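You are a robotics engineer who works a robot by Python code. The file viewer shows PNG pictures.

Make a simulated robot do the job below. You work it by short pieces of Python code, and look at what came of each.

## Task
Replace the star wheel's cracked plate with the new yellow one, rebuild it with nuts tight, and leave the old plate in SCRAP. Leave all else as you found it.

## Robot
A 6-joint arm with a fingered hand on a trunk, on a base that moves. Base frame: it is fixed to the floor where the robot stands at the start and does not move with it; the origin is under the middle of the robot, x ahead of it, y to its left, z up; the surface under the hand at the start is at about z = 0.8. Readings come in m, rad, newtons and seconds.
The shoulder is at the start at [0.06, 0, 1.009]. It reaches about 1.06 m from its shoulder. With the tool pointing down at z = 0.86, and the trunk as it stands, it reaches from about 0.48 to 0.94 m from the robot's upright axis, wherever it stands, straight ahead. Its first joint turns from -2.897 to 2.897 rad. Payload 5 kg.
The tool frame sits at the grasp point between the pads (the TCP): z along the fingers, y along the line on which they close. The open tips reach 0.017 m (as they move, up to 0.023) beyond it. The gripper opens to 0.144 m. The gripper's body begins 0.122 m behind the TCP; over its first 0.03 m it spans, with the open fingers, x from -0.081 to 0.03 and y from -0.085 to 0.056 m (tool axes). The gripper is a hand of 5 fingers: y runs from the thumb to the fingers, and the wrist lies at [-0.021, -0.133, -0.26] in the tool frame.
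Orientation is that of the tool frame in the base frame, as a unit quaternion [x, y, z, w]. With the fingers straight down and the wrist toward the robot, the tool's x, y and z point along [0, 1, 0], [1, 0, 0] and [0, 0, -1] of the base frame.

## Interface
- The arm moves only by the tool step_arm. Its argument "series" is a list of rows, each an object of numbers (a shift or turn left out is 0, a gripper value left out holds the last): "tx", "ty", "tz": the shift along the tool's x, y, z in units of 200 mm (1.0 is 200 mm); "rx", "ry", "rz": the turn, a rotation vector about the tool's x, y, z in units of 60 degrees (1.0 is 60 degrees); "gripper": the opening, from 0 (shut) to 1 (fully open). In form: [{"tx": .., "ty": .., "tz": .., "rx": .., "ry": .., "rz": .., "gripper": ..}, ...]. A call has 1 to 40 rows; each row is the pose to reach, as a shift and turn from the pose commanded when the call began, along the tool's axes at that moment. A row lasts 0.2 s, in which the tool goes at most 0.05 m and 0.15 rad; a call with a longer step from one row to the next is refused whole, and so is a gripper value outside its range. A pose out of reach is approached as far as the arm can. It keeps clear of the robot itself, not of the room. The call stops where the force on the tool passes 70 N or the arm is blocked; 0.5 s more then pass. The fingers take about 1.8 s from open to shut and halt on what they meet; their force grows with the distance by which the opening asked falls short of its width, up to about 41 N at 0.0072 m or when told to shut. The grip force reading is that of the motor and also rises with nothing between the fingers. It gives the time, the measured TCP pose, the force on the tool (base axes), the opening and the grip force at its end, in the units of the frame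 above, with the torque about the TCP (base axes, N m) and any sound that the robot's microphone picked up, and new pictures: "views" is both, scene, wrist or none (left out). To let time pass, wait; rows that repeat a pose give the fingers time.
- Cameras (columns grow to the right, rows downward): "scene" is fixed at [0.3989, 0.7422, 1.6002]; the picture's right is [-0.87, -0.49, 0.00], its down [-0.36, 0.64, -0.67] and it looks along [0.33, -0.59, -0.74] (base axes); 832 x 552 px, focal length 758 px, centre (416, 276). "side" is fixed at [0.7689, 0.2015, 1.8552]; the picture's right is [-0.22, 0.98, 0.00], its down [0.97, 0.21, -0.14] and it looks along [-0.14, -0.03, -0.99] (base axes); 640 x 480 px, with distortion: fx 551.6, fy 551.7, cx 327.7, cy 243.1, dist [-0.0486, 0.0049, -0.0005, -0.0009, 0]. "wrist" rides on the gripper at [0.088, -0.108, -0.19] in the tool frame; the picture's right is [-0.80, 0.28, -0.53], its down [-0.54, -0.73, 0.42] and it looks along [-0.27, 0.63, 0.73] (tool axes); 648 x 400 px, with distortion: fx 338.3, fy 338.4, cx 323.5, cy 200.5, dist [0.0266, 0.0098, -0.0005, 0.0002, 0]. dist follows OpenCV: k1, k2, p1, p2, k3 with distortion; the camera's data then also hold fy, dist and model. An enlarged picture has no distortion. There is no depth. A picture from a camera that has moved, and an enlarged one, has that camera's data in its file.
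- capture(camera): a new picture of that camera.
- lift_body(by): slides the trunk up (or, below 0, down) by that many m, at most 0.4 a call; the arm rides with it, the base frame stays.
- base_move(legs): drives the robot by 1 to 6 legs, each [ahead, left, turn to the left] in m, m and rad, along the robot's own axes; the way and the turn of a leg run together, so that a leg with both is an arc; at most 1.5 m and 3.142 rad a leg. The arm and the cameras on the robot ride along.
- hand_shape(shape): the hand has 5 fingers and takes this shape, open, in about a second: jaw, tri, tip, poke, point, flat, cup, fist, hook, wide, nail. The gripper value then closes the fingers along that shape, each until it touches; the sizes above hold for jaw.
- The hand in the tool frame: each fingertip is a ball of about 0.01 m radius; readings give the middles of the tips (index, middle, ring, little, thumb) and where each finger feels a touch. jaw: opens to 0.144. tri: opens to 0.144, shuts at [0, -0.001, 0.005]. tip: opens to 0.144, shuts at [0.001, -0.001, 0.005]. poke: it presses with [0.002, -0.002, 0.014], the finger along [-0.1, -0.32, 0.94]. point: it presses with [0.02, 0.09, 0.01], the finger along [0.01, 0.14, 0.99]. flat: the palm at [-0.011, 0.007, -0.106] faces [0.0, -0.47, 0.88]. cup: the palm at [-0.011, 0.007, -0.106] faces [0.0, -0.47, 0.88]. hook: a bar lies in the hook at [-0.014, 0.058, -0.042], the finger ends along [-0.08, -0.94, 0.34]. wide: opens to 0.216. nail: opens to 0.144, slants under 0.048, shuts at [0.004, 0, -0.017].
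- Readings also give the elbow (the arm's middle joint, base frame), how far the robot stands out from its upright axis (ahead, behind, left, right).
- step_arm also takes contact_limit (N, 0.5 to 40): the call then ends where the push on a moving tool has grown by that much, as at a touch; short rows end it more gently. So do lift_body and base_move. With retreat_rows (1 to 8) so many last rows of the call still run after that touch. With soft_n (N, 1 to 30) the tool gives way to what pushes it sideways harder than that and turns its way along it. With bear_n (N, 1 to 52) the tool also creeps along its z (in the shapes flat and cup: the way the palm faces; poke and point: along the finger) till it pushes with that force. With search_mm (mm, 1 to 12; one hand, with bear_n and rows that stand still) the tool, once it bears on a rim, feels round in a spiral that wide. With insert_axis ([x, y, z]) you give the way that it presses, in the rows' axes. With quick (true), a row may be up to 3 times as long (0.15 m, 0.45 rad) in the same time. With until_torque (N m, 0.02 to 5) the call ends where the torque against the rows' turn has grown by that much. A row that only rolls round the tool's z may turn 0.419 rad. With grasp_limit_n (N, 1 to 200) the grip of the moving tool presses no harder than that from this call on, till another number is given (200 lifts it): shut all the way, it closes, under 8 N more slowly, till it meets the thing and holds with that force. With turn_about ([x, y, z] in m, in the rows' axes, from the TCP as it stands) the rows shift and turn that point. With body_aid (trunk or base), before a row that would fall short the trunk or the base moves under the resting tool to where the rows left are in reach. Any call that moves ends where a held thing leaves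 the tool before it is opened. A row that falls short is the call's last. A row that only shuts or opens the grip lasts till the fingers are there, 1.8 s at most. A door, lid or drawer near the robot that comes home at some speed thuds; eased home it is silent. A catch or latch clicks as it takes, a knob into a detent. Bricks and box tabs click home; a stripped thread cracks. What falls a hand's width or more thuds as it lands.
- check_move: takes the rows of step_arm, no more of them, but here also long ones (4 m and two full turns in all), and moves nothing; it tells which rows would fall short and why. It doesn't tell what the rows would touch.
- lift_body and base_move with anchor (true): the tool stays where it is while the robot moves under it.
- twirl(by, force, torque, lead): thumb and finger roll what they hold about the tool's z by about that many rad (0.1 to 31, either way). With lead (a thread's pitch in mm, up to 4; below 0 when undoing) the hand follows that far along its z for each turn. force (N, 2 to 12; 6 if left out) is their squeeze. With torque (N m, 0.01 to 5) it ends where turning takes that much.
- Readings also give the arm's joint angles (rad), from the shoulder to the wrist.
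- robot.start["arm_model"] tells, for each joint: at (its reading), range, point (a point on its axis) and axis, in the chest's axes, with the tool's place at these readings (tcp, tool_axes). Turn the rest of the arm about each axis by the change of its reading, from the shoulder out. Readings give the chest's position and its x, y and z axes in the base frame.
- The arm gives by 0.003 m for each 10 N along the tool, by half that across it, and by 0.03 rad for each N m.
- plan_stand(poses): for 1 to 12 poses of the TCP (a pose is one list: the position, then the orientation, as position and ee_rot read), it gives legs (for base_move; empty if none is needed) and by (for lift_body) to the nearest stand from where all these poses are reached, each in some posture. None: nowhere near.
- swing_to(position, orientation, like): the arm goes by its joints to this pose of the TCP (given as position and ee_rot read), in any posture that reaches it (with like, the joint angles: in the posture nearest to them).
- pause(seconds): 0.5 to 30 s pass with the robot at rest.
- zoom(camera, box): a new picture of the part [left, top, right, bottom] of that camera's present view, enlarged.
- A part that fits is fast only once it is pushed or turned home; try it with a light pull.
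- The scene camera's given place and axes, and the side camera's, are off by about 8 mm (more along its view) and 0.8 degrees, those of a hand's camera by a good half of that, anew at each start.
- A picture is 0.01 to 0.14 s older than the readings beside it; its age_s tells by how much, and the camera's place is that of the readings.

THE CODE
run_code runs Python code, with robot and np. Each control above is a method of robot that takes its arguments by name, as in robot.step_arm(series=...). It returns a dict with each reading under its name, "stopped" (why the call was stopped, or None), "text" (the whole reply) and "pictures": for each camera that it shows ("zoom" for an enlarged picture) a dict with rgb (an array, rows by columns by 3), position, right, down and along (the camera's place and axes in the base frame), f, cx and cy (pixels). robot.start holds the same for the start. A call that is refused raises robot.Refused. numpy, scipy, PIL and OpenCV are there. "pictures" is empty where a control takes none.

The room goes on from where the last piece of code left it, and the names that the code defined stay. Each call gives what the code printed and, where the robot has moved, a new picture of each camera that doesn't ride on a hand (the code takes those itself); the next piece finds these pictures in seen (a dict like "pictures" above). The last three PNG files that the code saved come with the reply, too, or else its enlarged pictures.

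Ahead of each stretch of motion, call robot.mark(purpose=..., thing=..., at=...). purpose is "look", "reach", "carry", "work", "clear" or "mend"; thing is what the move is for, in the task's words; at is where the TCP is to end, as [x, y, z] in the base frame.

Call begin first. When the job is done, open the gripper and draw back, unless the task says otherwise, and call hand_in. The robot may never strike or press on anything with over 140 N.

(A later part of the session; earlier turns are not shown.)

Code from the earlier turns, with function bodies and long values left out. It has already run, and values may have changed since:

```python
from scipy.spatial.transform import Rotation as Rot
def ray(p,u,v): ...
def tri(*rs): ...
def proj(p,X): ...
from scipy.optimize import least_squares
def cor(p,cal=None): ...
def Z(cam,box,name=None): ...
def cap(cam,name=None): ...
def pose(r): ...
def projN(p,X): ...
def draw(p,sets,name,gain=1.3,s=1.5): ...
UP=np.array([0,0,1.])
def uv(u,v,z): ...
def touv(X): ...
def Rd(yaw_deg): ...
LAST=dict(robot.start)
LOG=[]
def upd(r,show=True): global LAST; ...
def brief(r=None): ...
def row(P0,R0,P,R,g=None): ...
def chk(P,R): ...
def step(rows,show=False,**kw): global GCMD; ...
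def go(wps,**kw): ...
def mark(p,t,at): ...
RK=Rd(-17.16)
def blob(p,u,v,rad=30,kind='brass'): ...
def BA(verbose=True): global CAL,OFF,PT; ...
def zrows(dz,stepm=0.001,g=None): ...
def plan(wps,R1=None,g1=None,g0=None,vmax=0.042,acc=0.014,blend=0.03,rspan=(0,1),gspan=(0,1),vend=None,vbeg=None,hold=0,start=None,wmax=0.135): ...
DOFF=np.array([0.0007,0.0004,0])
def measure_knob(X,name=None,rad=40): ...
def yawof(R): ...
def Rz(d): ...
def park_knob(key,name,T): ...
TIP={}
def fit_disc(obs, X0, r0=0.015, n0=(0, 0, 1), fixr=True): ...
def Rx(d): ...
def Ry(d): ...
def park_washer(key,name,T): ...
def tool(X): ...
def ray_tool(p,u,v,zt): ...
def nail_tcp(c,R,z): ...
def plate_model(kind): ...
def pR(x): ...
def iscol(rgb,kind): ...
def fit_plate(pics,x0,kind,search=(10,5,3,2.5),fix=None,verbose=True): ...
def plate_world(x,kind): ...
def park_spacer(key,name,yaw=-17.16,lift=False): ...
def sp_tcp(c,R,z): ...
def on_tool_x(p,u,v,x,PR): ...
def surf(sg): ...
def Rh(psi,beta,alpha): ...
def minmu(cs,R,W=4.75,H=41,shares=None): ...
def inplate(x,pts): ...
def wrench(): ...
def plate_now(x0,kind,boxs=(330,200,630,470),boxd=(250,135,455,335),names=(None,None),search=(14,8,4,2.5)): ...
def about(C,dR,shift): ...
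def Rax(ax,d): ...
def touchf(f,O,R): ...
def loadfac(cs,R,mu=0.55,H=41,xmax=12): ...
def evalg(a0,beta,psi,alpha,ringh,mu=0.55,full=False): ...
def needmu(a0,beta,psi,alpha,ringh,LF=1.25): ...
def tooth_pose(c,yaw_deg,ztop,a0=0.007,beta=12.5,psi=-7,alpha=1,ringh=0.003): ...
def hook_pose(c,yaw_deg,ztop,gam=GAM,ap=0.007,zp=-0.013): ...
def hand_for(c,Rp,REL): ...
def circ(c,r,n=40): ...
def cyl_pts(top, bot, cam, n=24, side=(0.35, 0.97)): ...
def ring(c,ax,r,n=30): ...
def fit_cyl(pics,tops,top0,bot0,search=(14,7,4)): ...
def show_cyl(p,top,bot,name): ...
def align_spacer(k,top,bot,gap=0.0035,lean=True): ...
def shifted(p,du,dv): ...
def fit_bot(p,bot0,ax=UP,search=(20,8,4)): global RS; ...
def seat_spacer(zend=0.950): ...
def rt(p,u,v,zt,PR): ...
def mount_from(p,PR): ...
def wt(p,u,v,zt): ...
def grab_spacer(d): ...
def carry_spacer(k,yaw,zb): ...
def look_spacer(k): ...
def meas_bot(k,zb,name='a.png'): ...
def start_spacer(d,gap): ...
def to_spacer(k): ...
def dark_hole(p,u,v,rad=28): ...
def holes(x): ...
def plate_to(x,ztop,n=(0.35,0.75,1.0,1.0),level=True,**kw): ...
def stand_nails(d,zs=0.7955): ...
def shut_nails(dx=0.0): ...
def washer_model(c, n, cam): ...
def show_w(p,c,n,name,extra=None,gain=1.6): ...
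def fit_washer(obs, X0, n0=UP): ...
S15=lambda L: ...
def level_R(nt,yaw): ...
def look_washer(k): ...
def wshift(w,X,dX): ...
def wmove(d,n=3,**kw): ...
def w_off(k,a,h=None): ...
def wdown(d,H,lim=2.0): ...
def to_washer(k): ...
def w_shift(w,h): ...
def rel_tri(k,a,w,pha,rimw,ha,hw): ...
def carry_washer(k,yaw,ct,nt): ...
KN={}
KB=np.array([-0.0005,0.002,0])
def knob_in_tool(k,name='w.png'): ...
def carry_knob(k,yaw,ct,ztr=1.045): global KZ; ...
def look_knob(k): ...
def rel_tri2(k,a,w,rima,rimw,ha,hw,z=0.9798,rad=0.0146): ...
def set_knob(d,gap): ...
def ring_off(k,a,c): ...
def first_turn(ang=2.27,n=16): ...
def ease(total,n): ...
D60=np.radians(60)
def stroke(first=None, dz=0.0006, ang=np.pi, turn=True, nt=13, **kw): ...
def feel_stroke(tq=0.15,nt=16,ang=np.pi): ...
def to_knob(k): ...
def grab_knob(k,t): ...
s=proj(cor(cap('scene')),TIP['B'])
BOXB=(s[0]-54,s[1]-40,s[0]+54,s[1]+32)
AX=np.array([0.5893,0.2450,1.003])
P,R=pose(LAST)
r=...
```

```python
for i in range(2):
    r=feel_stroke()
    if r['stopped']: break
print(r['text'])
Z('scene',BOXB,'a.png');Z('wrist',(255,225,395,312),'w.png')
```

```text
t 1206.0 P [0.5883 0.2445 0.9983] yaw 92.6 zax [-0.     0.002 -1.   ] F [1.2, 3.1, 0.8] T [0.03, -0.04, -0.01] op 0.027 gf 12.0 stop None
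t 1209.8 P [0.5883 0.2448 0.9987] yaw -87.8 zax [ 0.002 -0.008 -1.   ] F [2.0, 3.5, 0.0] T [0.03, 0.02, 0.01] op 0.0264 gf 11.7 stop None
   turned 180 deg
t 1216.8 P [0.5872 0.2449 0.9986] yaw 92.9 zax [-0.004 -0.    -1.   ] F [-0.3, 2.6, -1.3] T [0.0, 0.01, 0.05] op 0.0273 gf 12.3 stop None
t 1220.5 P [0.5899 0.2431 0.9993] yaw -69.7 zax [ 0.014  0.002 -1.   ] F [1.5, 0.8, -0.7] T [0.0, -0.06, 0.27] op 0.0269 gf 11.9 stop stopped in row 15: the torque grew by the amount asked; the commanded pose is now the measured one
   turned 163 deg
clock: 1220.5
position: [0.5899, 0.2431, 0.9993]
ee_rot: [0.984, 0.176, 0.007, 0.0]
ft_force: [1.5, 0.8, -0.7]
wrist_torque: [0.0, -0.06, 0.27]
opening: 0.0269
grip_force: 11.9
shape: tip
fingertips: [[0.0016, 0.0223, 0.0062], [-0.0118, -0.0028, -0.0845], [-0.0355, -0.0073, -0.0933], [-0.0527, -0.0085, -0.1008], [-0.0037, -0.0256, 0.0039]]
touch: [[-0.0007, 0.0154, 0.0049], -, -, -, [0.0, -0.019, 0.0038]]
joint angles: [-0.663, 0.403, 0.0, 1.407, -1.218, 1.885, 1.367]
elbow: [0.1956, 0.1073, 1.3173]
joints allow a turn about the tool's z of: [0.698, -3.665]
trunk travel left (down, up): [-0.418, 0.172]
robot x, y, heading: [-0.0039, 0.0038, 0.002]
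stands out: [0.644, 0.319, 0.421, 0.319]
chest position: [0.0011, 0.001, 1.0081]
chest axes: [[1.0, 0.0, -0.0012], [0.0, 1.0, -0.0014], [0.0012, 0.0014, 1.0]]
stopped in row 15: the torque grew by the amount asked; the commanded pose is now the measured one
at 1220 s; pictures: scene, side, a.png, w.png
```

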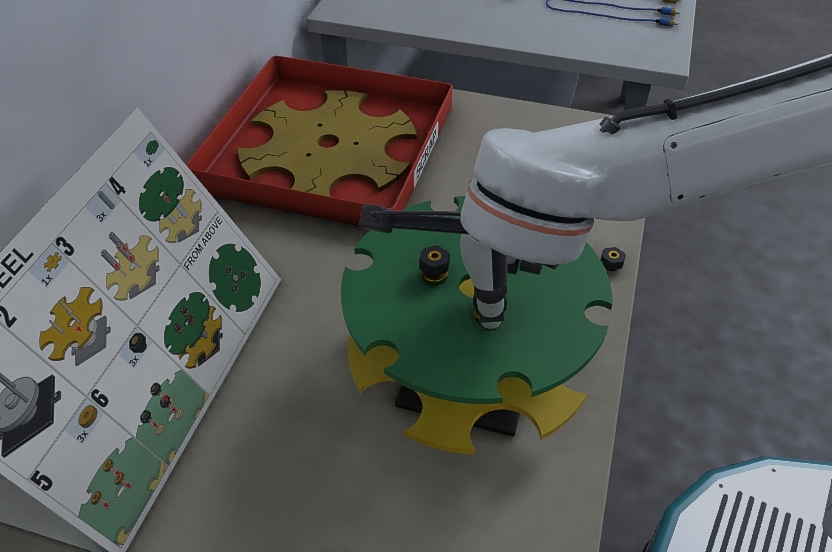

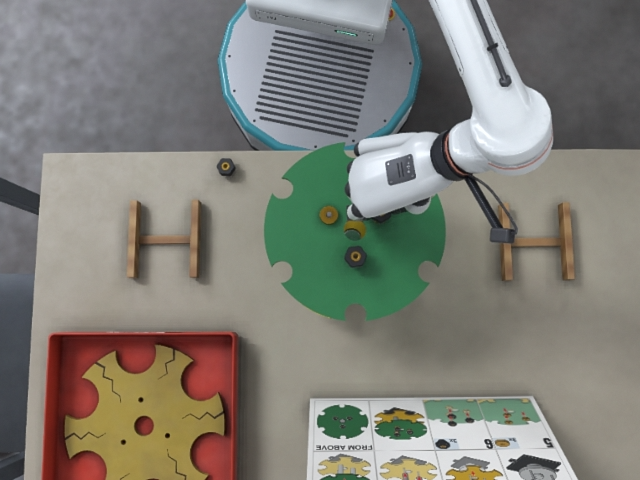

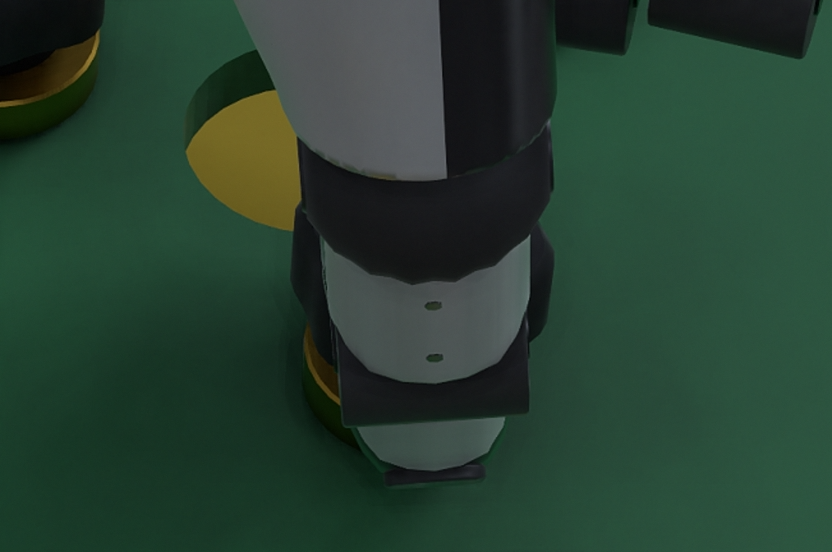

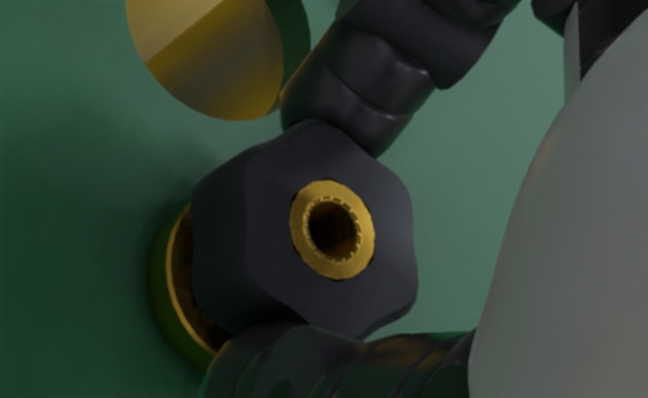

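```python
mark('work','knob nut',pose(LAST)[0])
r=step([{'gripper':0.0}]*2,grasp_limit_n=30)
r=step([{'rz':0.03*(i+1)/D60} for i in range(8)],until_torque=0.3)
print(r['fingertips'][0],r['fingertips'][4],r['touch'],r.get('sound'))
print([l for l in r['text'].split('\n') if 'allow' in l or 'sound' in l or 'hear' in l])
Z('wrist',(255,225,395,312),'w.png')
```

```text
t 1221.2 P [0.5897 0.2435 0.9992] yaw -69.6 zax [ 0.011 -0.002 -1.   ] F [0.4, 0.0, -1.1] T [-0.08, 0.02, 0.37] op 0.0251 gf 29.9 stop None
t 1224.6 P [0.5877 0.2434 0.9992] yaw -82.8 zax [ 0.008  0.003 -1.   ] F [-5.0, -0.8, -0.2] T [-0.08, -0.02, 0.55] op 0.0242 gf 30.3 stop None
[0.0021, 0.022, 0.0063] [-0.0014, -0.0256, 0.0044] [[-0.0001, 0.016, 0.006], None, None, None, [0.0019, -0.0183, 0.0043]] None
["joints allow a turn about the tool's z of: [0.524, -3.84]"]
at 1225 s; pictures: scene, side, w.png
```

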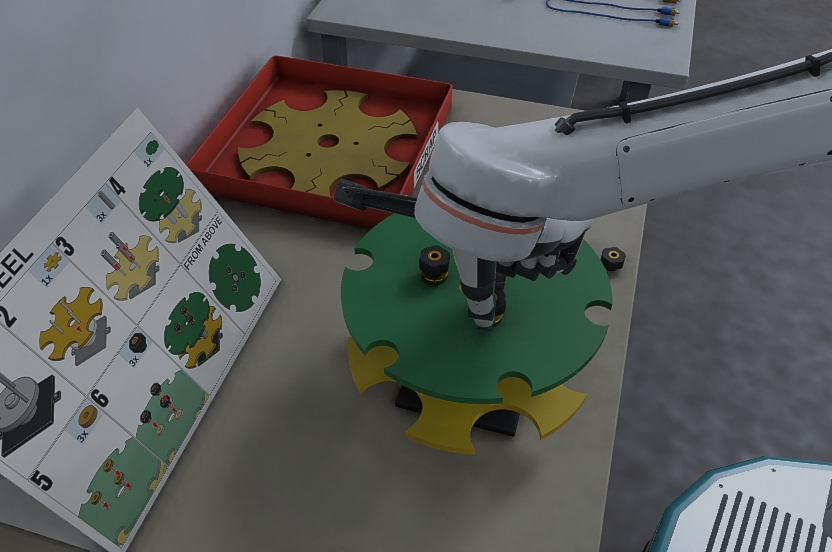

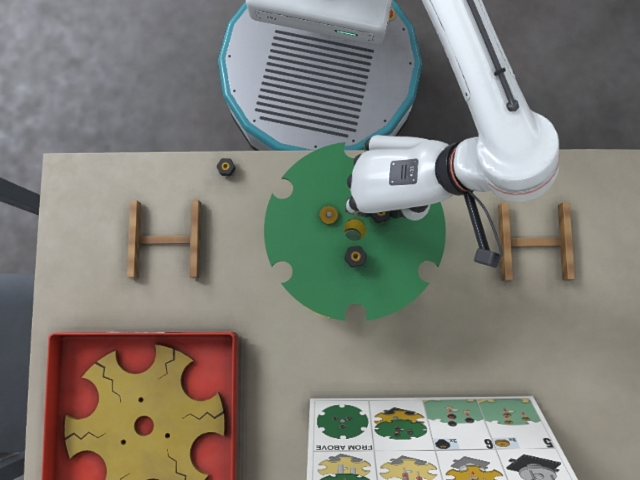

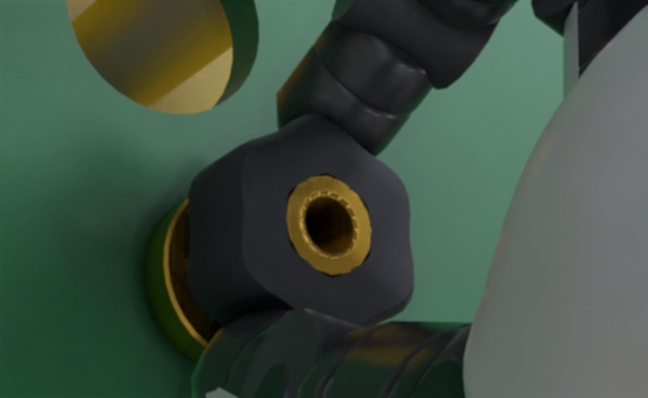

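```python
r=step([{'rz':0.03*(i+1)/D60} for i in range(5)],until_torque=0.18,grasp_limit_n=38)
print(r['text'])
Z('wrist',(255,225,395,312),'w.png')
print(KN['A'], yawof(RK), KB, DOFF)
Z('side',(196,140,256,190),'s.png')
```

```text
t 1226.2 P [0.5878 0.2439 0.9991] yaw -88.9 zax [ 0.012  0.    -1.   ] F [-3.2, -1.5, 0.1] T [-0.09, -0.01, 0.65] op 0.0229 gf 37.9 stop stopped in row 5: the torque grew by the amount asked; the commanded pose is now the measured one
clock: 1226.2
position: [0.5878, 0.2439, 0.9991]
ee_rot: [1.0, 0.01, 0.006, 0.0]
ft_force: [-3.2, -1.5, 0.1]
wrist_torque: [-0.09, -0.01, 0.65]
opening: 0.0229
grip_force: 37.9
shape: tip
fingertips: [[0.0003, 0.022, 0.0061], [-0.0125, -0.0027, -0.0843], [-0.0361, -0.0059, -0.0921], [-0.0523, -0.0067, -0.1001], [0.0002, -0.0243, 0.0044]]
touch: [[-0.0021, 0.0166, 0.006], -, -, -, [0.0016, -0.0172, 0.0036]]
joint angles: [-0.644, 0.536, 0.0, 1.211, -1.312, 2.211, 1.407]
elbow: [0.2317, 0.1297, 1.2902]
joints allow a turn about the tool's z of: [0.524, -4.014]
trunk travel left (down, up): [-0.418, 0.172]
robot x, y, heading: [-0.0038, 0.0039, 0.002]
stands out: [0.688, 0.319, 0.434, 0.319]
chest position: [0.0006, 0.0019, 1.0092]
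chest axes: [[1.0, -0.0001, -0.0008], [0.0001, 1.0, -0.0013], [0.0008, 0.0013, 1.0]]
stopped in row 5: the torque grew by the amount asked; the commanded pose is now the measured one
[ 0.52673662 -0.06091048  0.8283    ] -17.16 [-0.0005  0.002   0.    ] [0.0007 0.0004 0.    ]
at 1226 s; pictures: scene, side, w.png, s.png
```

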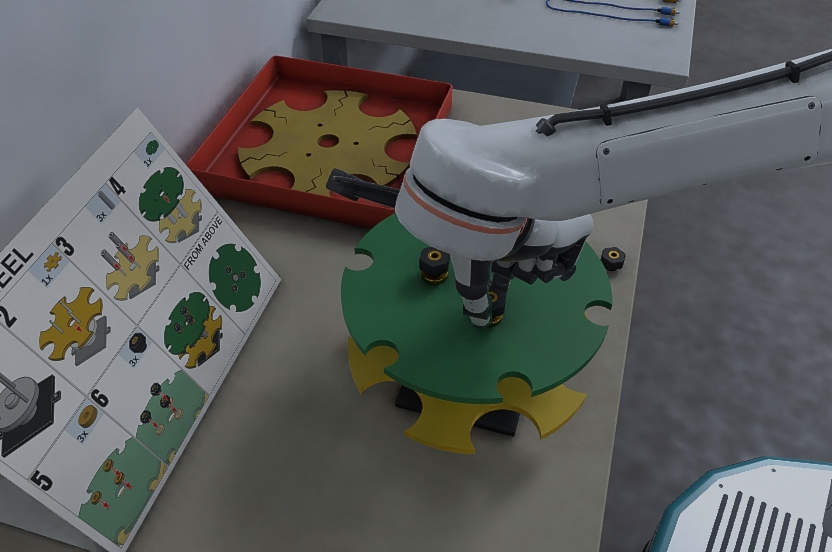

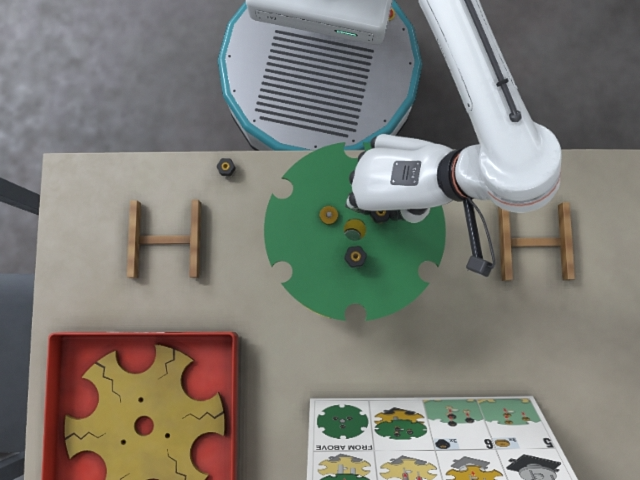

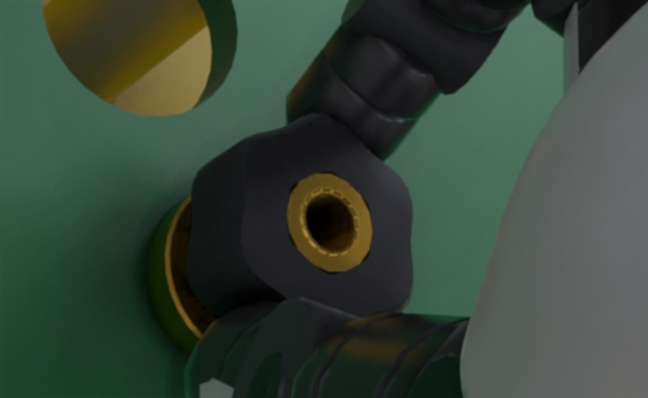

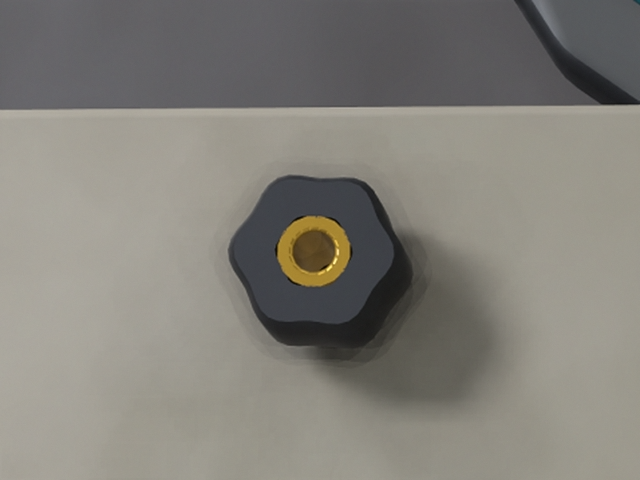

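```python
for i,l in enumerate(LOG):
    if 'wrist_torque' in l and (i<22 or abs(l['wrist_torque'][2])>0.14):
        R_=Rot.from_quat(l['ee_rot']).as_matrix()
        extra=[x for x in l['text'].split('\n') if not any(x.startswith(p) for p in ['clock','position','ee_rot','ft_force','wrist_t','opening','grip_f','shape','fingert','touch','joint','elbow','trunk','robot x','stands','chest'])]
        print(i,l['clock'],l['position'],'yaw %.1f'%yawof(R_),l['wrist_torque'],l['grip_force'],extra)
```

```text
0 0.9 [0.4737, -0.214, 1.0204] yaw -0.2 [-0.02, 0.01, 0.03] 0.0 []
1 4.1 [0.6051, 0.1647, 1.0321] yaw -16.8 [0.04, -0.07, -0.06] 0.1 []
2 6.0 [0.607, 0.1628, 1.001] yaw -17.2 [-0.01, 0.03, -0.01] 0.0 []
3 7.5 [0.6073, 0.1627, 1.0006] yaw -17.2 [-0.02, 0.01, 0.01] 8.0 ['mean force: [0.32, -0.12, 0.14]']
4 52.0 [0.6095, 0.1633, 1.0024] yaw -17.0 [0.01, -0.01, 0.0] 0.1 ['mean force: [0.52, 0.48, -0.26]', 'fingers rolled: -6.283', 'strokes: 4']
5 118.6 [0.6063, 0.1645, 1.006] yaw 112.8 [0.01, 0.0, 0.0] 0.1 ['mean force: [0.0, -0.07, 0.33]', 'fingers rolled: -11.694', 'strokes: 5']
6 175.8 [0.6062, 0.1634, 1.0153] yaw 113.1 [0.01, 0.01, -0.03] 8.2 ['fingers rolled: -9.425', 'strokes: 4', 'stopped: it has come off its thread and is still held']
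7 181.1 [0.527, -0.0618, 0.8287] yaw -17.3 [0.01, -0.02, 0.01] 8.1 []
8 183.1 [0.5283, -0.0614, 0.8258] yaw -17.3 [0.05, 0.01, 0.02] 8.5 ["stopped in row 8: the force on the tool changed by as much as was asked; the commanded pose now lies on the row's line, as far along as the tool got"]
9 184.8 [0.5281, -0.0615, 0.8254] yaw -17.3 [-0.01, 0.02, -0.02] 0.0 ['mean force: [-0.11, -0.05, 0.53]']
10 188.6 [0.589, 0.2461, 1.0165] yaw -17.2 [0.04, 0.01, 0.01] 0.0 []
11 189.6 [0.5875, 0.2434, 1.0002] yaw -17.1 [-0.04, -0.01, -0.02] 0.0 []
12 256.2 [0.5887, 0.2447, 1.0048] yaw 113.0 [0.0, 0.02, 0.01] 0.1 ['mean force: [0.3, 0.08, -0.04]', 'fingers rolled: -11.694', 'strokes: 5']
13 334.9 [0.5903, 0.2462, 1.0074] yaw 112.9 [0.01, 0.0, 0.01] 0.1 ['mean force: [0.03, -0.37, -0.02]', 'fingers rolled: -12.566', 'strokes: 5']
14 356.8 [0.5893, 0.2443, 1.0146] yaw 112.7 [-0.01, -0.02, 0.02] 8.5 ['fingers rolled: -3.142', 'strokes: 2', 'stopped: it has come off its thread and is still held']
15 362.1 [0.5219, -0.0112, 0.8316] yaw -17.2 [0.01, 0.01, 0.01] 8.4 []
16 364.3 [0.5214, -0.0116, 0.8265] yaw -17.2 [-0.01, -0.01, 0.01] 7.9 ["stopped in row 8: the force on the tool changed by as much as was asked; the commanded pose now lies on the row's line, as far along as the tool got"]
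17 366.6 [0.5219, -0.0123, 0.8259] yaw -17.2 [-0.03, 0.01, -0.03] 0.1 ['mean force: [0.18, -0.05, 0.2]']
18 370.9 [0.666, 0.2197, 1.0183] yaw -17.1 [0.0, -0.04, 0.0] 0.0 []
19 372.0 [0.6675, 0.2193, 0.9997] yaw -17.2 [-0.01, -0.02, 0.01] 0.1 []
20 373.5 [0.6659, 0.2194, 0.9993] yaw -17.1 [-0.05, -0.03, 0.06] 24.4 ['mean force: [-0.21, -0.18, 0.22]']
21 374.2 [0.666, 0.2194, 0.9994] yaw -14.9 [0.0, -0.04, -0.04] 25.0 []
112 737.5 [0.6447, 0.1093, 0.8687] yaw 13.3 [-0.03, -0.12, 0.25] 41.0 ['mean force: [0.34, -0.25, -0.01]']
113 739.1 [0.6451, 0.1092, 0.8754] yaw 13.2 [-0.43, -0.18, 0.24] 41.0 ['mean force: [0.1, -1.58, -4.86]']
120 752.1 [0.6452, 0.1017, 0.8762] yaw 20.0 [-0.32, -0.08, -0.17] 40.6 ['mean force: [1.28, -0.28, -3.73]']
121 753.1 [0.6452, 0.1018, 0.8763] yaw 19.7 [-0.3, -0.05, -0.26] 41.0 ['mean force: [1.58, -0.39, -3.34]']
122 754.4 [0.6455, 0.1027, 0.8683] yaw 19.6 [-0.06, 0.1, -0.34] 40.9 []
129 768.5 [0.6446, 0.1064, 0.8488] yaw 13.2 [-0.36, -0.41, -0.23] 41.4 ['mean force: [0.71, -0.69, 0.01]']
230 1114.1 [0.669, 0.2181, 0.9973] yaw -71.1 [-0.02, 0.0, 0.3] 12.3 ['stopped in row 15: the torque grew by the amount asked; the commanded pose is now the measured one']
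231 1114.8 [0.6694, 0.2186, 0.9971] yaw -70.9 [-0.05, -0.05, 0.41] 30.3 ['mean force: [1.96, -0.41, 0.11]']
232 1116.8 [0.6682, 0.2191, 0.9982] yaw -84.6 [-0.08, -0.07, 0.57] 29.8 []
233 1118.1 [0.6681, 0.2194, 0.9983] yaw -92.9 [-0.21, -0.01, 0.69] 38.2 []
250 1220.5 [0.5899, 0.2431, 0.9993] yaw -69.7 [0.0, -0.06, 0.27] 11.9 ['stopped in row 15: the torque grew by the amount asked; the commanded pose is now the measured one']
251 1221.2 [0.5897, 0.2435, 0.9992] yaw -69.6 [-0.08, 0.02, 0.37] 29.9 ['mean force: [1.75, 0.12, 0.0]']
252 1224.6 [0.5877, 0.2434, 0.9992] yaw -82.8 [-0.08, -0.02, 0.55] 30.3 []
253 1226.2 [0.5878, 0.2439, 0.9991] yaw -88.9 [-0.09, -0.01, 0.65] 37.9 ['stopped in row 5: the torque grew by the amount asked; the commanded pose is now the measured one']
at 1226 s; pictures: none, as the robot has not moved
```

```python
for i,l in enumerate(LOG):
    if 'wrist_torque' in l and (20<=i<45):
        R_=Rot.from_quat(l['ee_rot']).as_matrix()
        extra=[x for x in l['text'].split('\n') if not any(x.startswith(p) for p in ['clock','position','ee_rot','ft_force','wrist_t','opening','grip_f','shape','fingert','touch','joint','elbow','trunk','robot x','stands','chest'])]
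        print(i,l['clock'],l['position'],'yaw %.1f'%yawof(R_),l['wrist_torque'],l['grip_force'],extra)
st=robot.start['pictures']['scene']['rgb']
from PIL import Image
Image.fromarray(st).save('st.png')
Image.fromarray(robot.start['pictures']['side']['rgb']).resize((1280,960)).save('st2.png')
```

```text
20 373.5 [0.6659, 0.2194, 0.9993] yaw -17.1 [-0.05, -0.03, 0.06] 24.4 ['mean force: [-0.21, -0.18, 0.22]']
21 374.2 [0.666, 0.2194, 0.9994] yaw -14.9 [0.0, -0.04, -0.04] 25.0 []
22 375.1 [0.666, 0.2195, 0.9994] yaw -12.7 [-0.07, -0.07, -0.04] 25.0 []
23 375.6 [0.666, 0.2194, 0.9994] yaw -10.3 [-0.04, 0.0, 0.0] 24.9 []
24 376.2 [0.6661, 0.2192, 0.9994] yaw -8.2 [0.0, -0.03, -0.04] 25.0 []
25 376.7 [0.6661, 0.2192, 0.9994] yaw -5.6 [-0.03, -0.06, -0.06] 25.2 []
26 377.3 [0.6662, 0.2192, 0.9995] yaw -3.6 [-0.01, -0.01, -0.05] 25.7 []
27 377.8 [0.6662, 0.2195, 0.9995] yaw -1.6 [0.03, -0.04, 0.0] 25.3 []
28 443.5 [0.6661, 0.2206, 1.0047] yaw 108.5 [0.01, -0.01, -0.01] 0.0 ['mean force: [0.29, -0.12, -0.31]', 'fingers rolled: -11.345', 'strokes: 5']
29 521.7 [0.6683, 0.2207, 1.006] yaw 108.6 [-0.01, 0.02, -0.02] 0.0 ['mean force: [0.38, 0.18, -0.19]', 'fingers rolled: -12.566', 'strokes: 5']
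30 543.0 [0.6683, 0.2207, 1.013] yaw 108.5 [0.02, -0.01, 0.02] 7.8 ['fingers rolled: -3.142', 'strokes: 2', 'stopped: it has come off its thread and is still held']
31 548.1 [0.5119, 0.0325, 0.8328] yaw -16.8 [-0.02, 0.01, 0.04] 24.9 []
32 550.5 [0.513, 0.0312, 0.8247] yaw -16.8 [-0.02, -0.02, 0.0] 25.4 ["stopped in row 9: the force on the tool changed by as much as was asked; the commanded pose now lies on the row's line, as far along as the tool got"]
33 552.8 [0.5124, 0.0321, 0.8239] yaw -16.8 [0.01, 0.02, 0.01] 0.0 ['mean force: [-0.1, 0.07, 0.13]']
34 555.8 [0.6078, 0.1621, 1.0018] yaw -17.0 [0.0, 0.01, 0.02] 0.1 []
35 556.7 [0.6085, 0.1631, 0.9901] yaw -17.6 [0.02, 0.03, 0.02] 0.0 []
36 558.2 [0.6082, 0.1629, 0.9883] yaw -17.6 [0.01, -0.03, -0.01] 0.0 ["stopped in row 5: the force on the tool changed by as much as was asked; the commanded pose now lies on the row's line, as far along as the tool got"]
37 558.9 [0.6067, 0.1614, 0.9953] yaw -17.6 [0.03, 0.02, -0.03] 0.0 []
38 559.8 [0.6068, 0.1618, 0.9954] yaw -17.6 [0.01, -0.01, -0.03] 0.1 []
39 562.7 [0.6068, 0.1618, 0.9954] yaw -17.6 [0.01, 0.02, -0.01] 0.0 ['mean force: [-0.08, -0.01, 0.19]']
40 564.1 [0.607, 0.1609, 0.971] yaw -17.0 [0.0, -0.02, 0.0] 0.0 []
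41 565.3 [0.6063, 0.1618, 0.9669] yaw -17.0 [-0.01, -0.01, 0.01] 0.1 ['mean force: [-0.12, 0.01, 0.21]']
42 567.2 [0.6066, 0.1617, 0.9672] yaw -17.2 [0.03, 0.02, -0.03] 5.7 []
43 568.4 [0.6063, 0.1611, 0.9934] yaw -17.1 [-0.02, 0.03, -0.01] 2.8 []
44 569.0 [0.6072, 0.1615, 0.9932] yaw -17.1 [0.01, -0.01, 0.02] 2.8 ['mean force: [0.23, 0.25, -0.23]']
at 1226 s; pictures: st.png, st2.png
```

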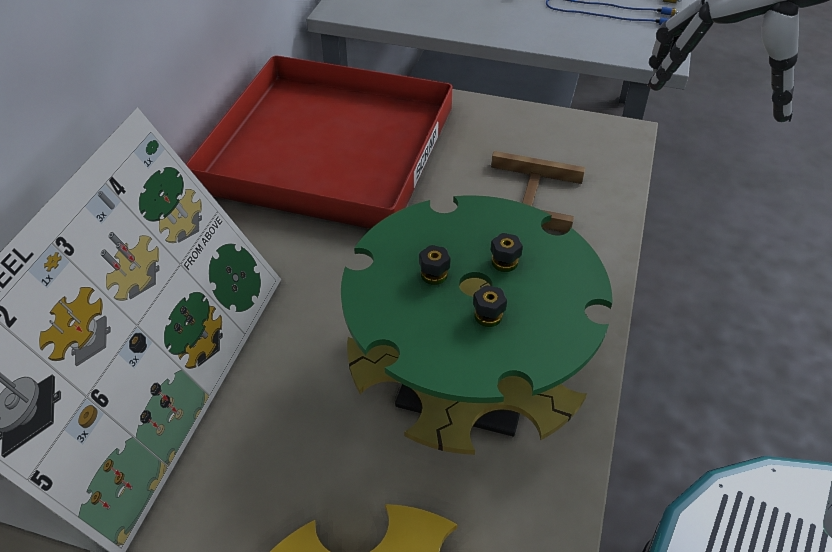

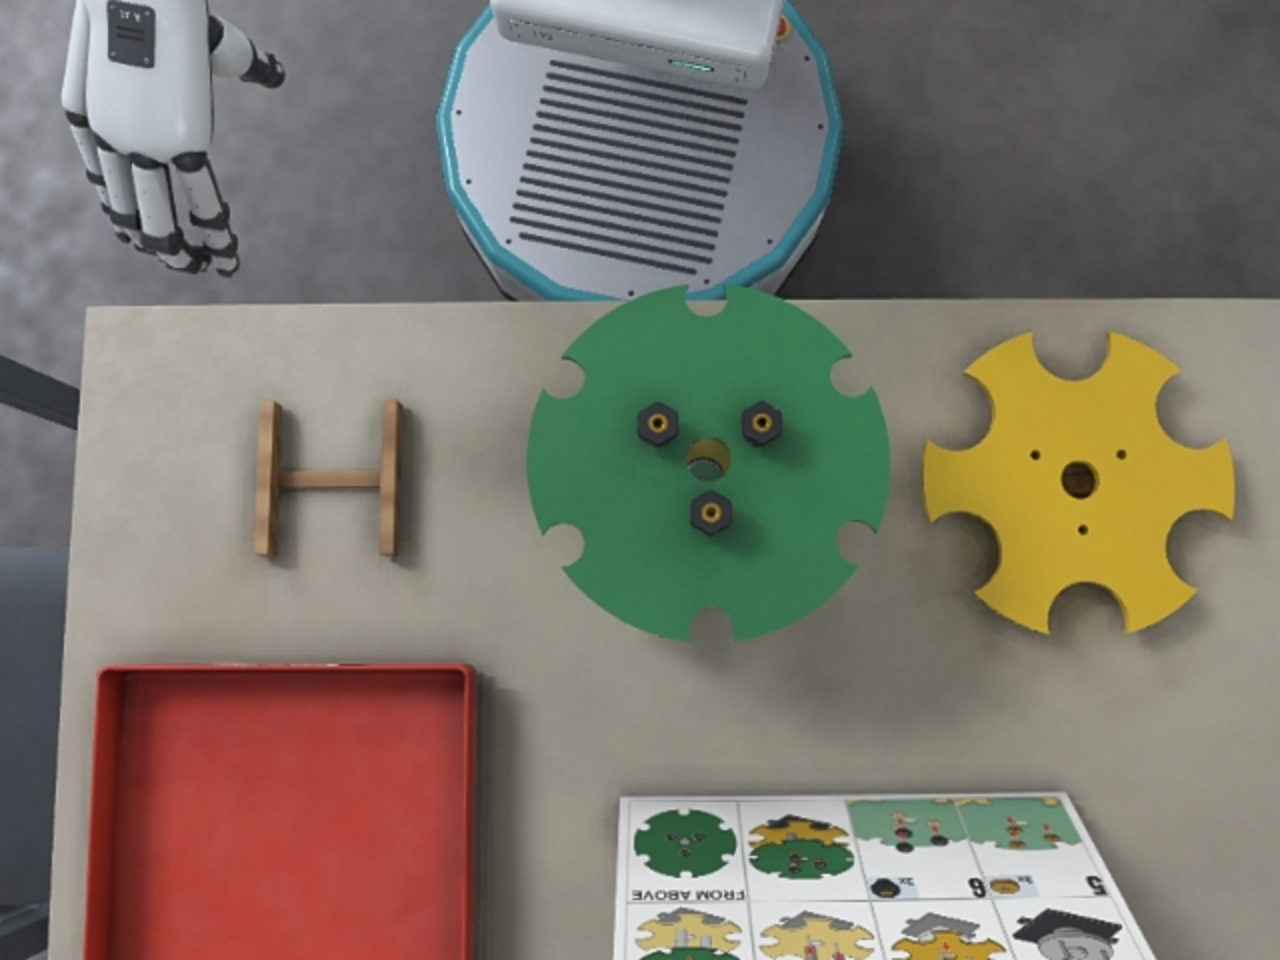

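```python
r=to_knob('A')
print(r['joint angles'])
t=knob_in_tool('A');print(t)
Z('scene',(400,215,540,340),'a.png')
```

```text
t 1228.6 P [0.5878 0.2434 0.9992] yaw -89.9 zax [ 0.014  0.002 -1.   ] F [-0.3, 0.2, 0.0] T [-0.02, 0.01, 0.0] op 0.0477 gf 0.1 stop None
21 every row is in reach
fingertips at the last pose, as now bent (base frame): [[0.56, -0.069, 0.838], [0.518, -0.069, 0.911], [0.507, -0.089, 0.922], [0.5, -0.105, 0.932], [0.493, -0.048, 0.84]]
t 1232.9 P [ 0.5272 -0.0586  0.8448] yaw -16.8 zax [-0.002  0.003 -1.   ] F [0.2, -1.1, 0.4] T [0.0, -0.05, -0.02] op 0.0476 gf 0.0 stop None
[0.124, -0.068, 0.0, 2.414, -0.623, 0.216, 0.648]
[307.2 235.6] [38.5 47. ] cam [-0.0013 -0.0004  0.0186] reading [-0.0018  0.0008  0.0165]
[-1.46666667e-03  3.61400724e-20  1.79000000e-02]
at 1233 s; pictures: scene, side, w.png, a.png
```

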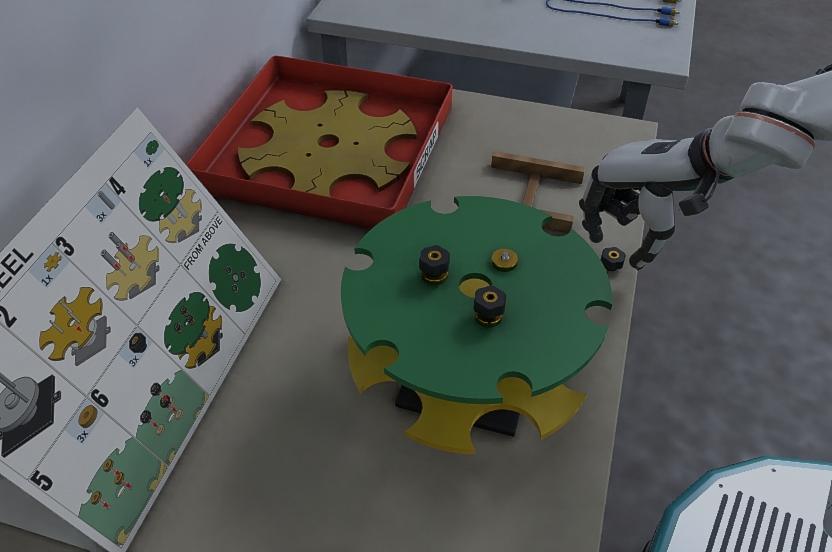

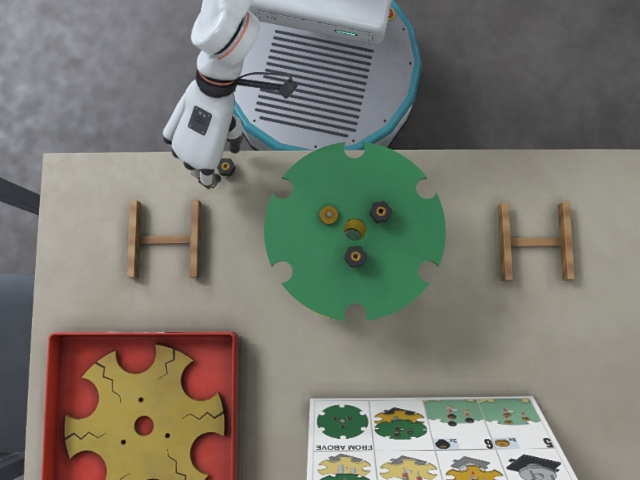

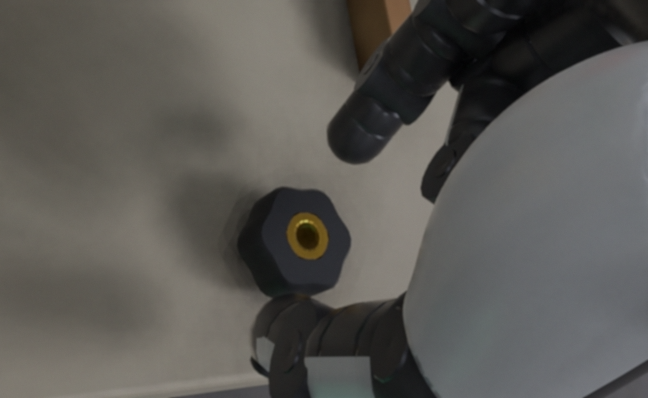

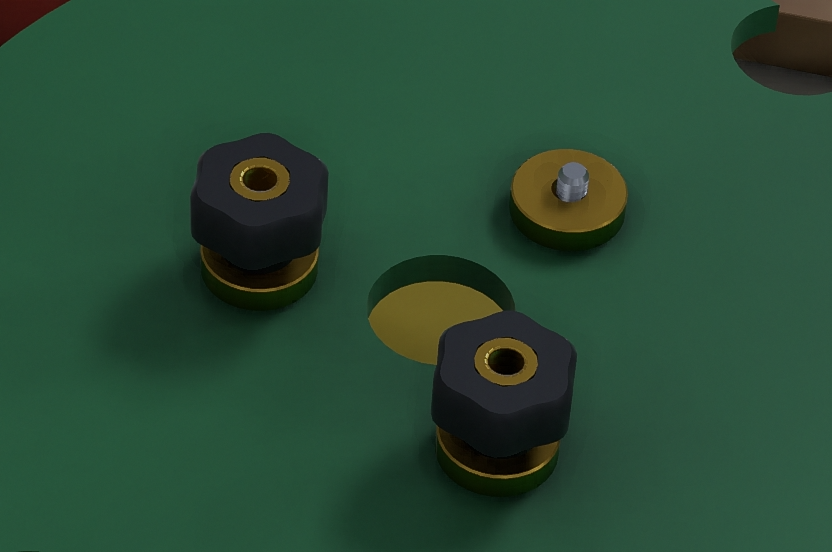

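```python
r,ok=grab_knob('A',t);print(ok, r['joint angles'])
print(r['touch'])
```

```text
t 1235.3 P [ 0.5276 -0.0615  0.8215] yaw -17.4 zax [ 0.     0.003 -1.   ] F [0.7, 0.0, 0.9] T [0.01, 0.01, 0.02] op 0.0476 gf 0.1 stop None
[339.6 215.6] [39.8 50.4] cam [ 0.0011 -0.0018 -0.0047] reading [ 0.0009 -0.0005 -0.0068]
t 1237.4 P [ 0.5276 -0.0615  0.8217] yaw -17.4 zax [ 0.     0.003 -1.   ] F [-0.3, -0.3, -0.6] T [0.0, -0.01, 0.04] op 0.0234 gf 12.3 stop None
[-0.0003, 0.0204, 0.0062] [-0.0008, -0.0258, 0.0045] [[0.0016, 0.0139, 0.0061], None, None, None, [-0.0004, -0.0174, 0.0037]]
[339.1 224.3] [40.1 50.8] cam [ 0.0003 -0.0042 -0.0045] reading [ 0.0009 -0.0005 -0.0066]
True [0.126, -0.014, 0.0, 2.428, -0.902, 0.161, 0.963]
[[0.0016, 0.0139, 0.0061], None, None, None, [-0.0004, -0.0174, 0.0037]]
at 1237 s; pictures: scene, side, w0.png, w.png
```

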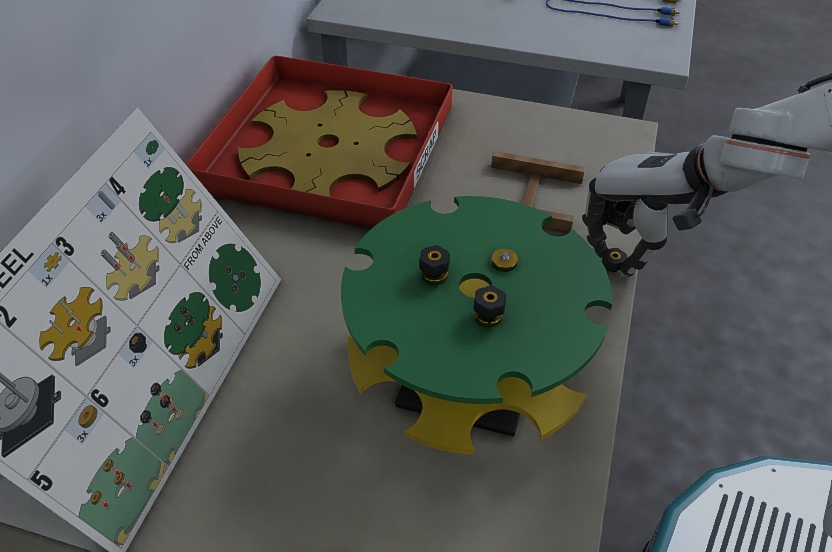

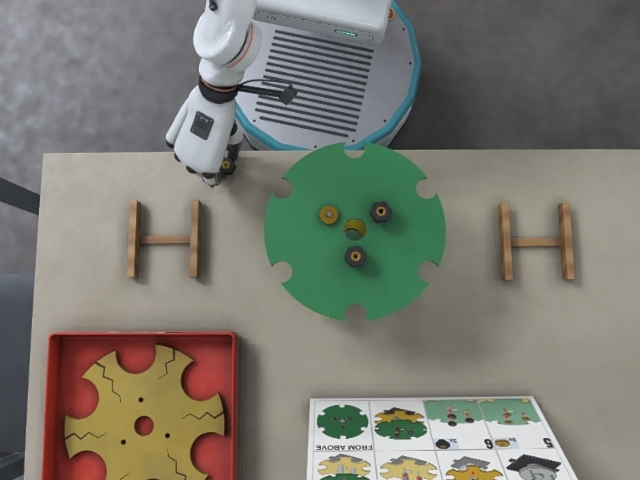

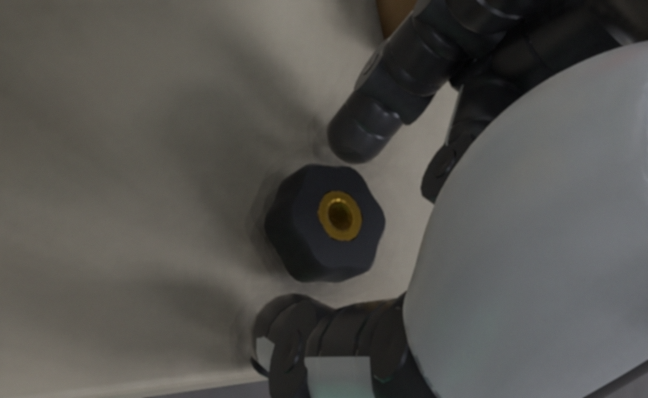

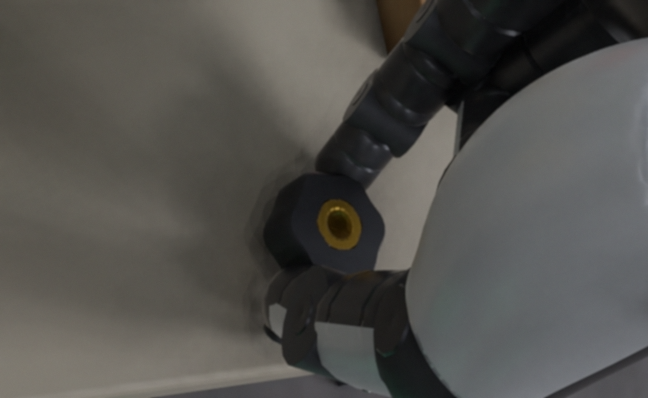

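```python
Z('scene',(575,225,665,285),'a.png');Z('wrist',(255,225,395,312),'w.png');Z('side',(196,142,256,187),'s.png')
for l in LOG[-60:]:
    if 'touch' in l and l['grip_force']>10 and l['position'][2]<0.83: print(l['clock'],l['position'],l['opening'],l['fingertips'][0],l['fingertips'][4],l['touch'])
```

```text
1024.1 [0.5096, 0.031, 0.8227] 0.0278 [0.0006, 0.0218, 0.0051] [0.0, -0.0252, 0.0036] [[0.0007, 0.0135, 0.005], None, None, None, [0.0003, -0.0172, 0.0048]]
1129.4 [0.5207, -0.0097, 0.8217] 0.0264 [0.0011, 0.0208, 0.0055] [-0.0005, -0.0266, 0.0046] [[-0.0002, 0.0133, 0.006], None, None, None, [0.0, -0.0182, 0.0031]]
1237.4 [0.5276, -0.0615, 0.8217] 0.0234 [-0.0003, 0.0204, 0.0062] [-0.0008, -0.0258, 0.0045] [[0.0016, 0.0139, 0.0061], None, None, None, [-0.0004, -0.0174, 0.0037]]
at 1237 s; pictures: a.png, w.png, s.png
```

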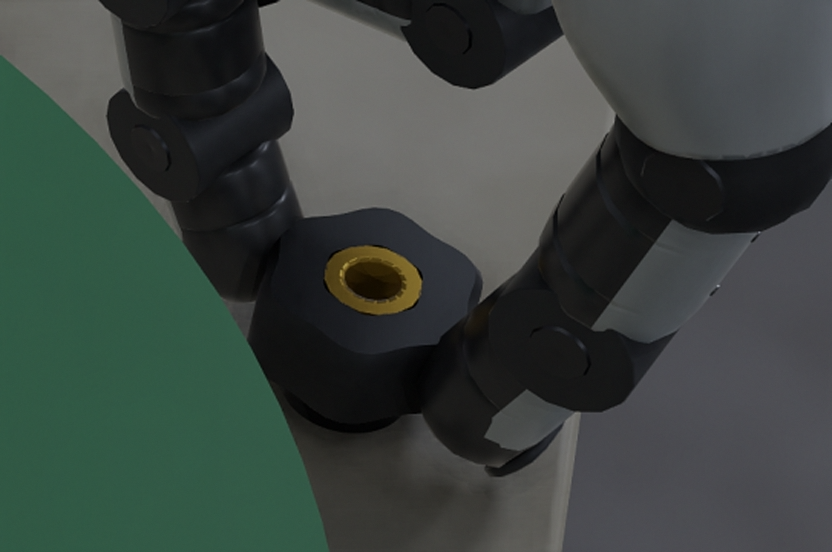

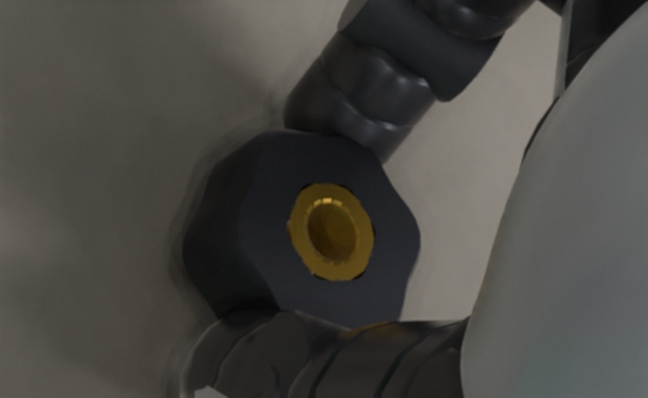

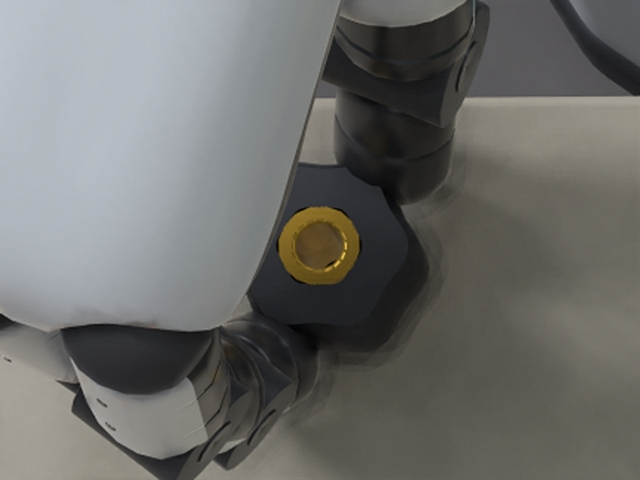

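```python
import cv2
def ring_contour(p,uv0):
    im=p['rgb'].astype(float);R_,G_,B_=im[...,0],im[...,1],im[...,2]
    m=((R_-B_)>28)&(R_>G_*1.05)
    m=cv2.morphologyEx(m.astype(np.uint8),cv2.MORPH_CLOSE,np.ones((5,5),np.uint8))
    cs,_=cv2.findContours(m,cv2.RETR_EXTERNAL,cv2.CHAIN_APPROX_NONE)
    cs=[c for c in cs if cv2.contourArea(c)>300]
    c=min(cs,key=lambda c:np.linalg.norm(c[:,0].mean(0)-uv0))
    h=cv2.convexHull(c);mm=np.zeros(m.shape,np.uint8);cv2.fillPoly(mm,[h],1)
    c=cv2.findContours(mm,cv2.RETR_EXTERNAL,cv2.CHAIN_APPROX_NONE)[0][0]
    return c[:,0].astype(float)
def ring_tilt(pics,X0):
    cons=[ring_contour(p,np.array(proj(cor(p),X0))) for p in pics]
    rays=[]
    for p,c in zip(pics,cons):
        q=cor(p);rr=[ray(q,u,v) for u,v in c[::3]];rays.append((np.array(rr[0][0]),np.array([x[1] for x in rr])))
    def res(x,which):
        n=np.array([x[0],x[1],1.0]);n/=np.linalg.norm(n);out=[]
        for j in which:
            o,d=rays[j];t=((X0-o)@n)/(d@n);Pp=o+d*t[:,None];e1=np.cross([0,1,0],n);e1/=np.linalg.norm(e1);e2=np.cross(n,e1)
            xy=np.c_[(Pp-X0)@e1,(Pp-X0)@e2];A=np.c_[2*xy,np.ones(len(xy))];s=np.linalg.lstsq(A,(xy**2).sum(1),rcond=None)[0];rad=np.sqrt(s[2]+s[0]**2+s[1]**2)
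            out.append((np.linalg.norm(xy-s[:2],axis=1)/rad-1))
        return np.concatenate(out)
    for which in [[j] for j in range(len(pics))]+[list(range(len(pics)))]:
        s=least_squares(res,[0.0,0.0],args=(which,));print(which,'lean deg (x,y)',np.degrees(s.x).round(1),'rms %.4f'%np.sqrt(np.mean(s.fun**2)))
    return s.x
a=Z('scene',(575,225,665,285),'a.png');w=Z('wrist',(255,225,395,312),'w.png');s_=Z('side',(196,142,256,187),'s.png')
n=ring_tilt([a,w,s_],np.array([0.524,-0.060,0.828]))
b=Z('scene',(445,270,535,330),'b.png')
ring_tilt([b],TIP['B']+UP*0.0167)
b=Z('scene',(390,230,480,290),'b.png')
ring_tilt([b],TIP['C']+UP*0.0167)
```

```text
[0] lean deg (x,y) [0.1 0.8] rms 0.0099
[1] lean deg (x,y) [-0.1  0.8] rms 0.0153
[2] lean deg (x,y) [1.6 2. ] rms 0.0133
[0, 1, 2] lean deg (x,y) [0.1 0.8] rms 0.0133
[0] lean deg (x,y) [ 0. -0.] rms 0.0070
[0] lean deg (x,y) [ 0. -0.] rms 0.0070
[0] lean deg (x,y) [0.  0.4] rms 0.0078
[0] lean deg (x,y) [0.  0.4] rms 0.0078
at 1237 s; pictures: w.png, s.png, b.png
```

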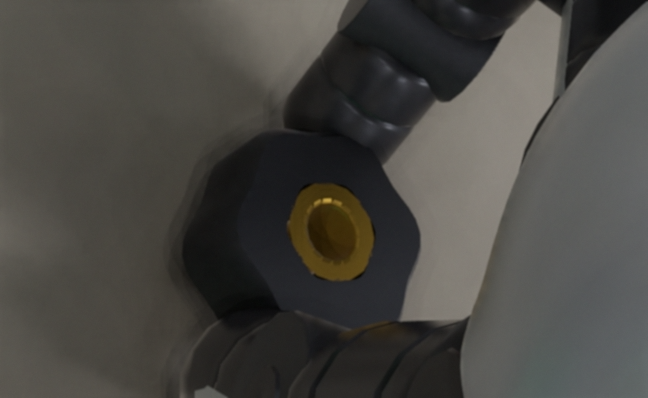

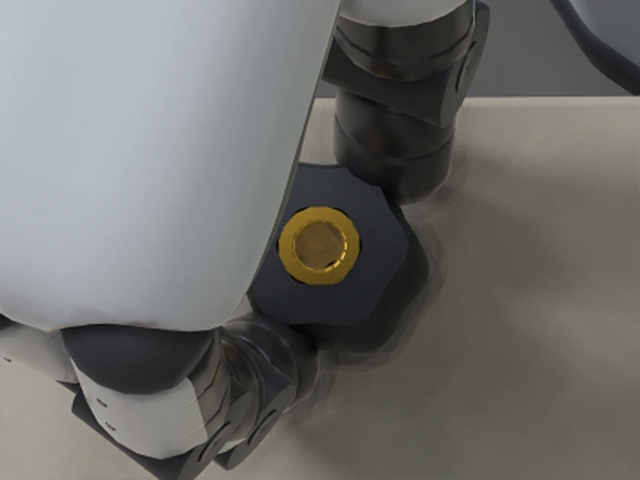

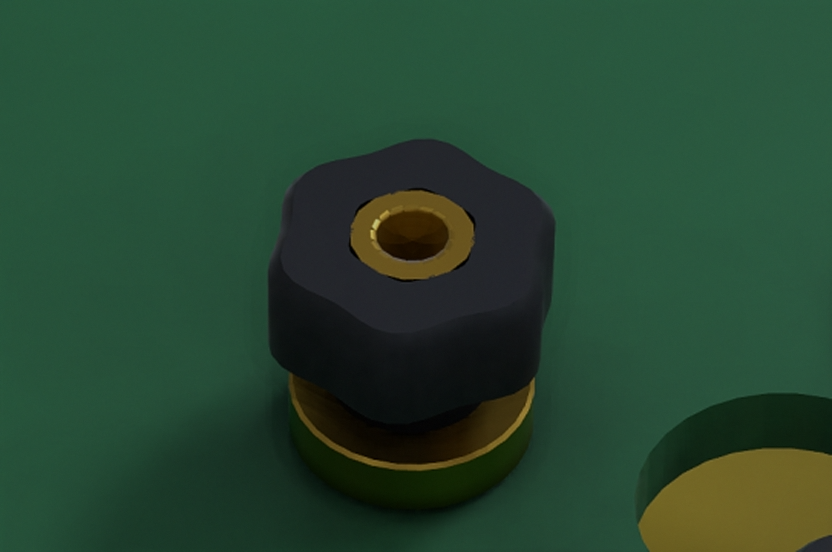

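```python
KT=np.array([0.0002,-0.0026,-0.004])
r=carry_knob('A',42.84,KT)
print(r['joint angles'],r['touch'],r['fingertips'][0],r['fingertips'][4])
a,w,c=look_knob('A')
ring_off('A',a,c)
ring_tilt([a,w],c)
```

```text
21 every row is in reach
fingertips at the last pose, as now bent (base frame): [[0.625, 0.18, 1.009], [0.613, 0.154, 1.094], [0.626, 0.134, 1.105], [0.6
t 1242.0 P [0.6097 0.167  1.0137] yaw 42.8 zax [ 0.004 -0.002 -1.   ] F [-0.1, 0.8, -0.5] T [0.01, -0.01, 0.04] op 0.0234 gf 12.4 stop None
[-0.127, 0.072, 0.0, 1.799, 0.274, 0.916, -1.141] [[0.0015, 0.0141, 0.0051], None, None, None, [-0.0001, -0.0174, 0.0042]] [-0.0003, 0.0204, 0.0062] [-0.0008, -0.0258, 0.0045]
by hand [ 1.1  2.4 32.8]
ring px [646. 302.] [ 85.5 123.8]
[ 4.8 -8.9 21. ] [ 4.4 -7.9 22. ] [ 4.1 -7.  23. ] [ 3.4 -5.  25. ] 
[0] lean deg (x,y) [-0.3  0.8] rms 0.0082
[1] lean deg (x,y) [-0.6  0.1] rms 0.0108
[0, 1] lean deg (x,y) [-0.4  0.6] rms 0.0097
at 1242 s; pictures: scene, side, a.png, w.png
```

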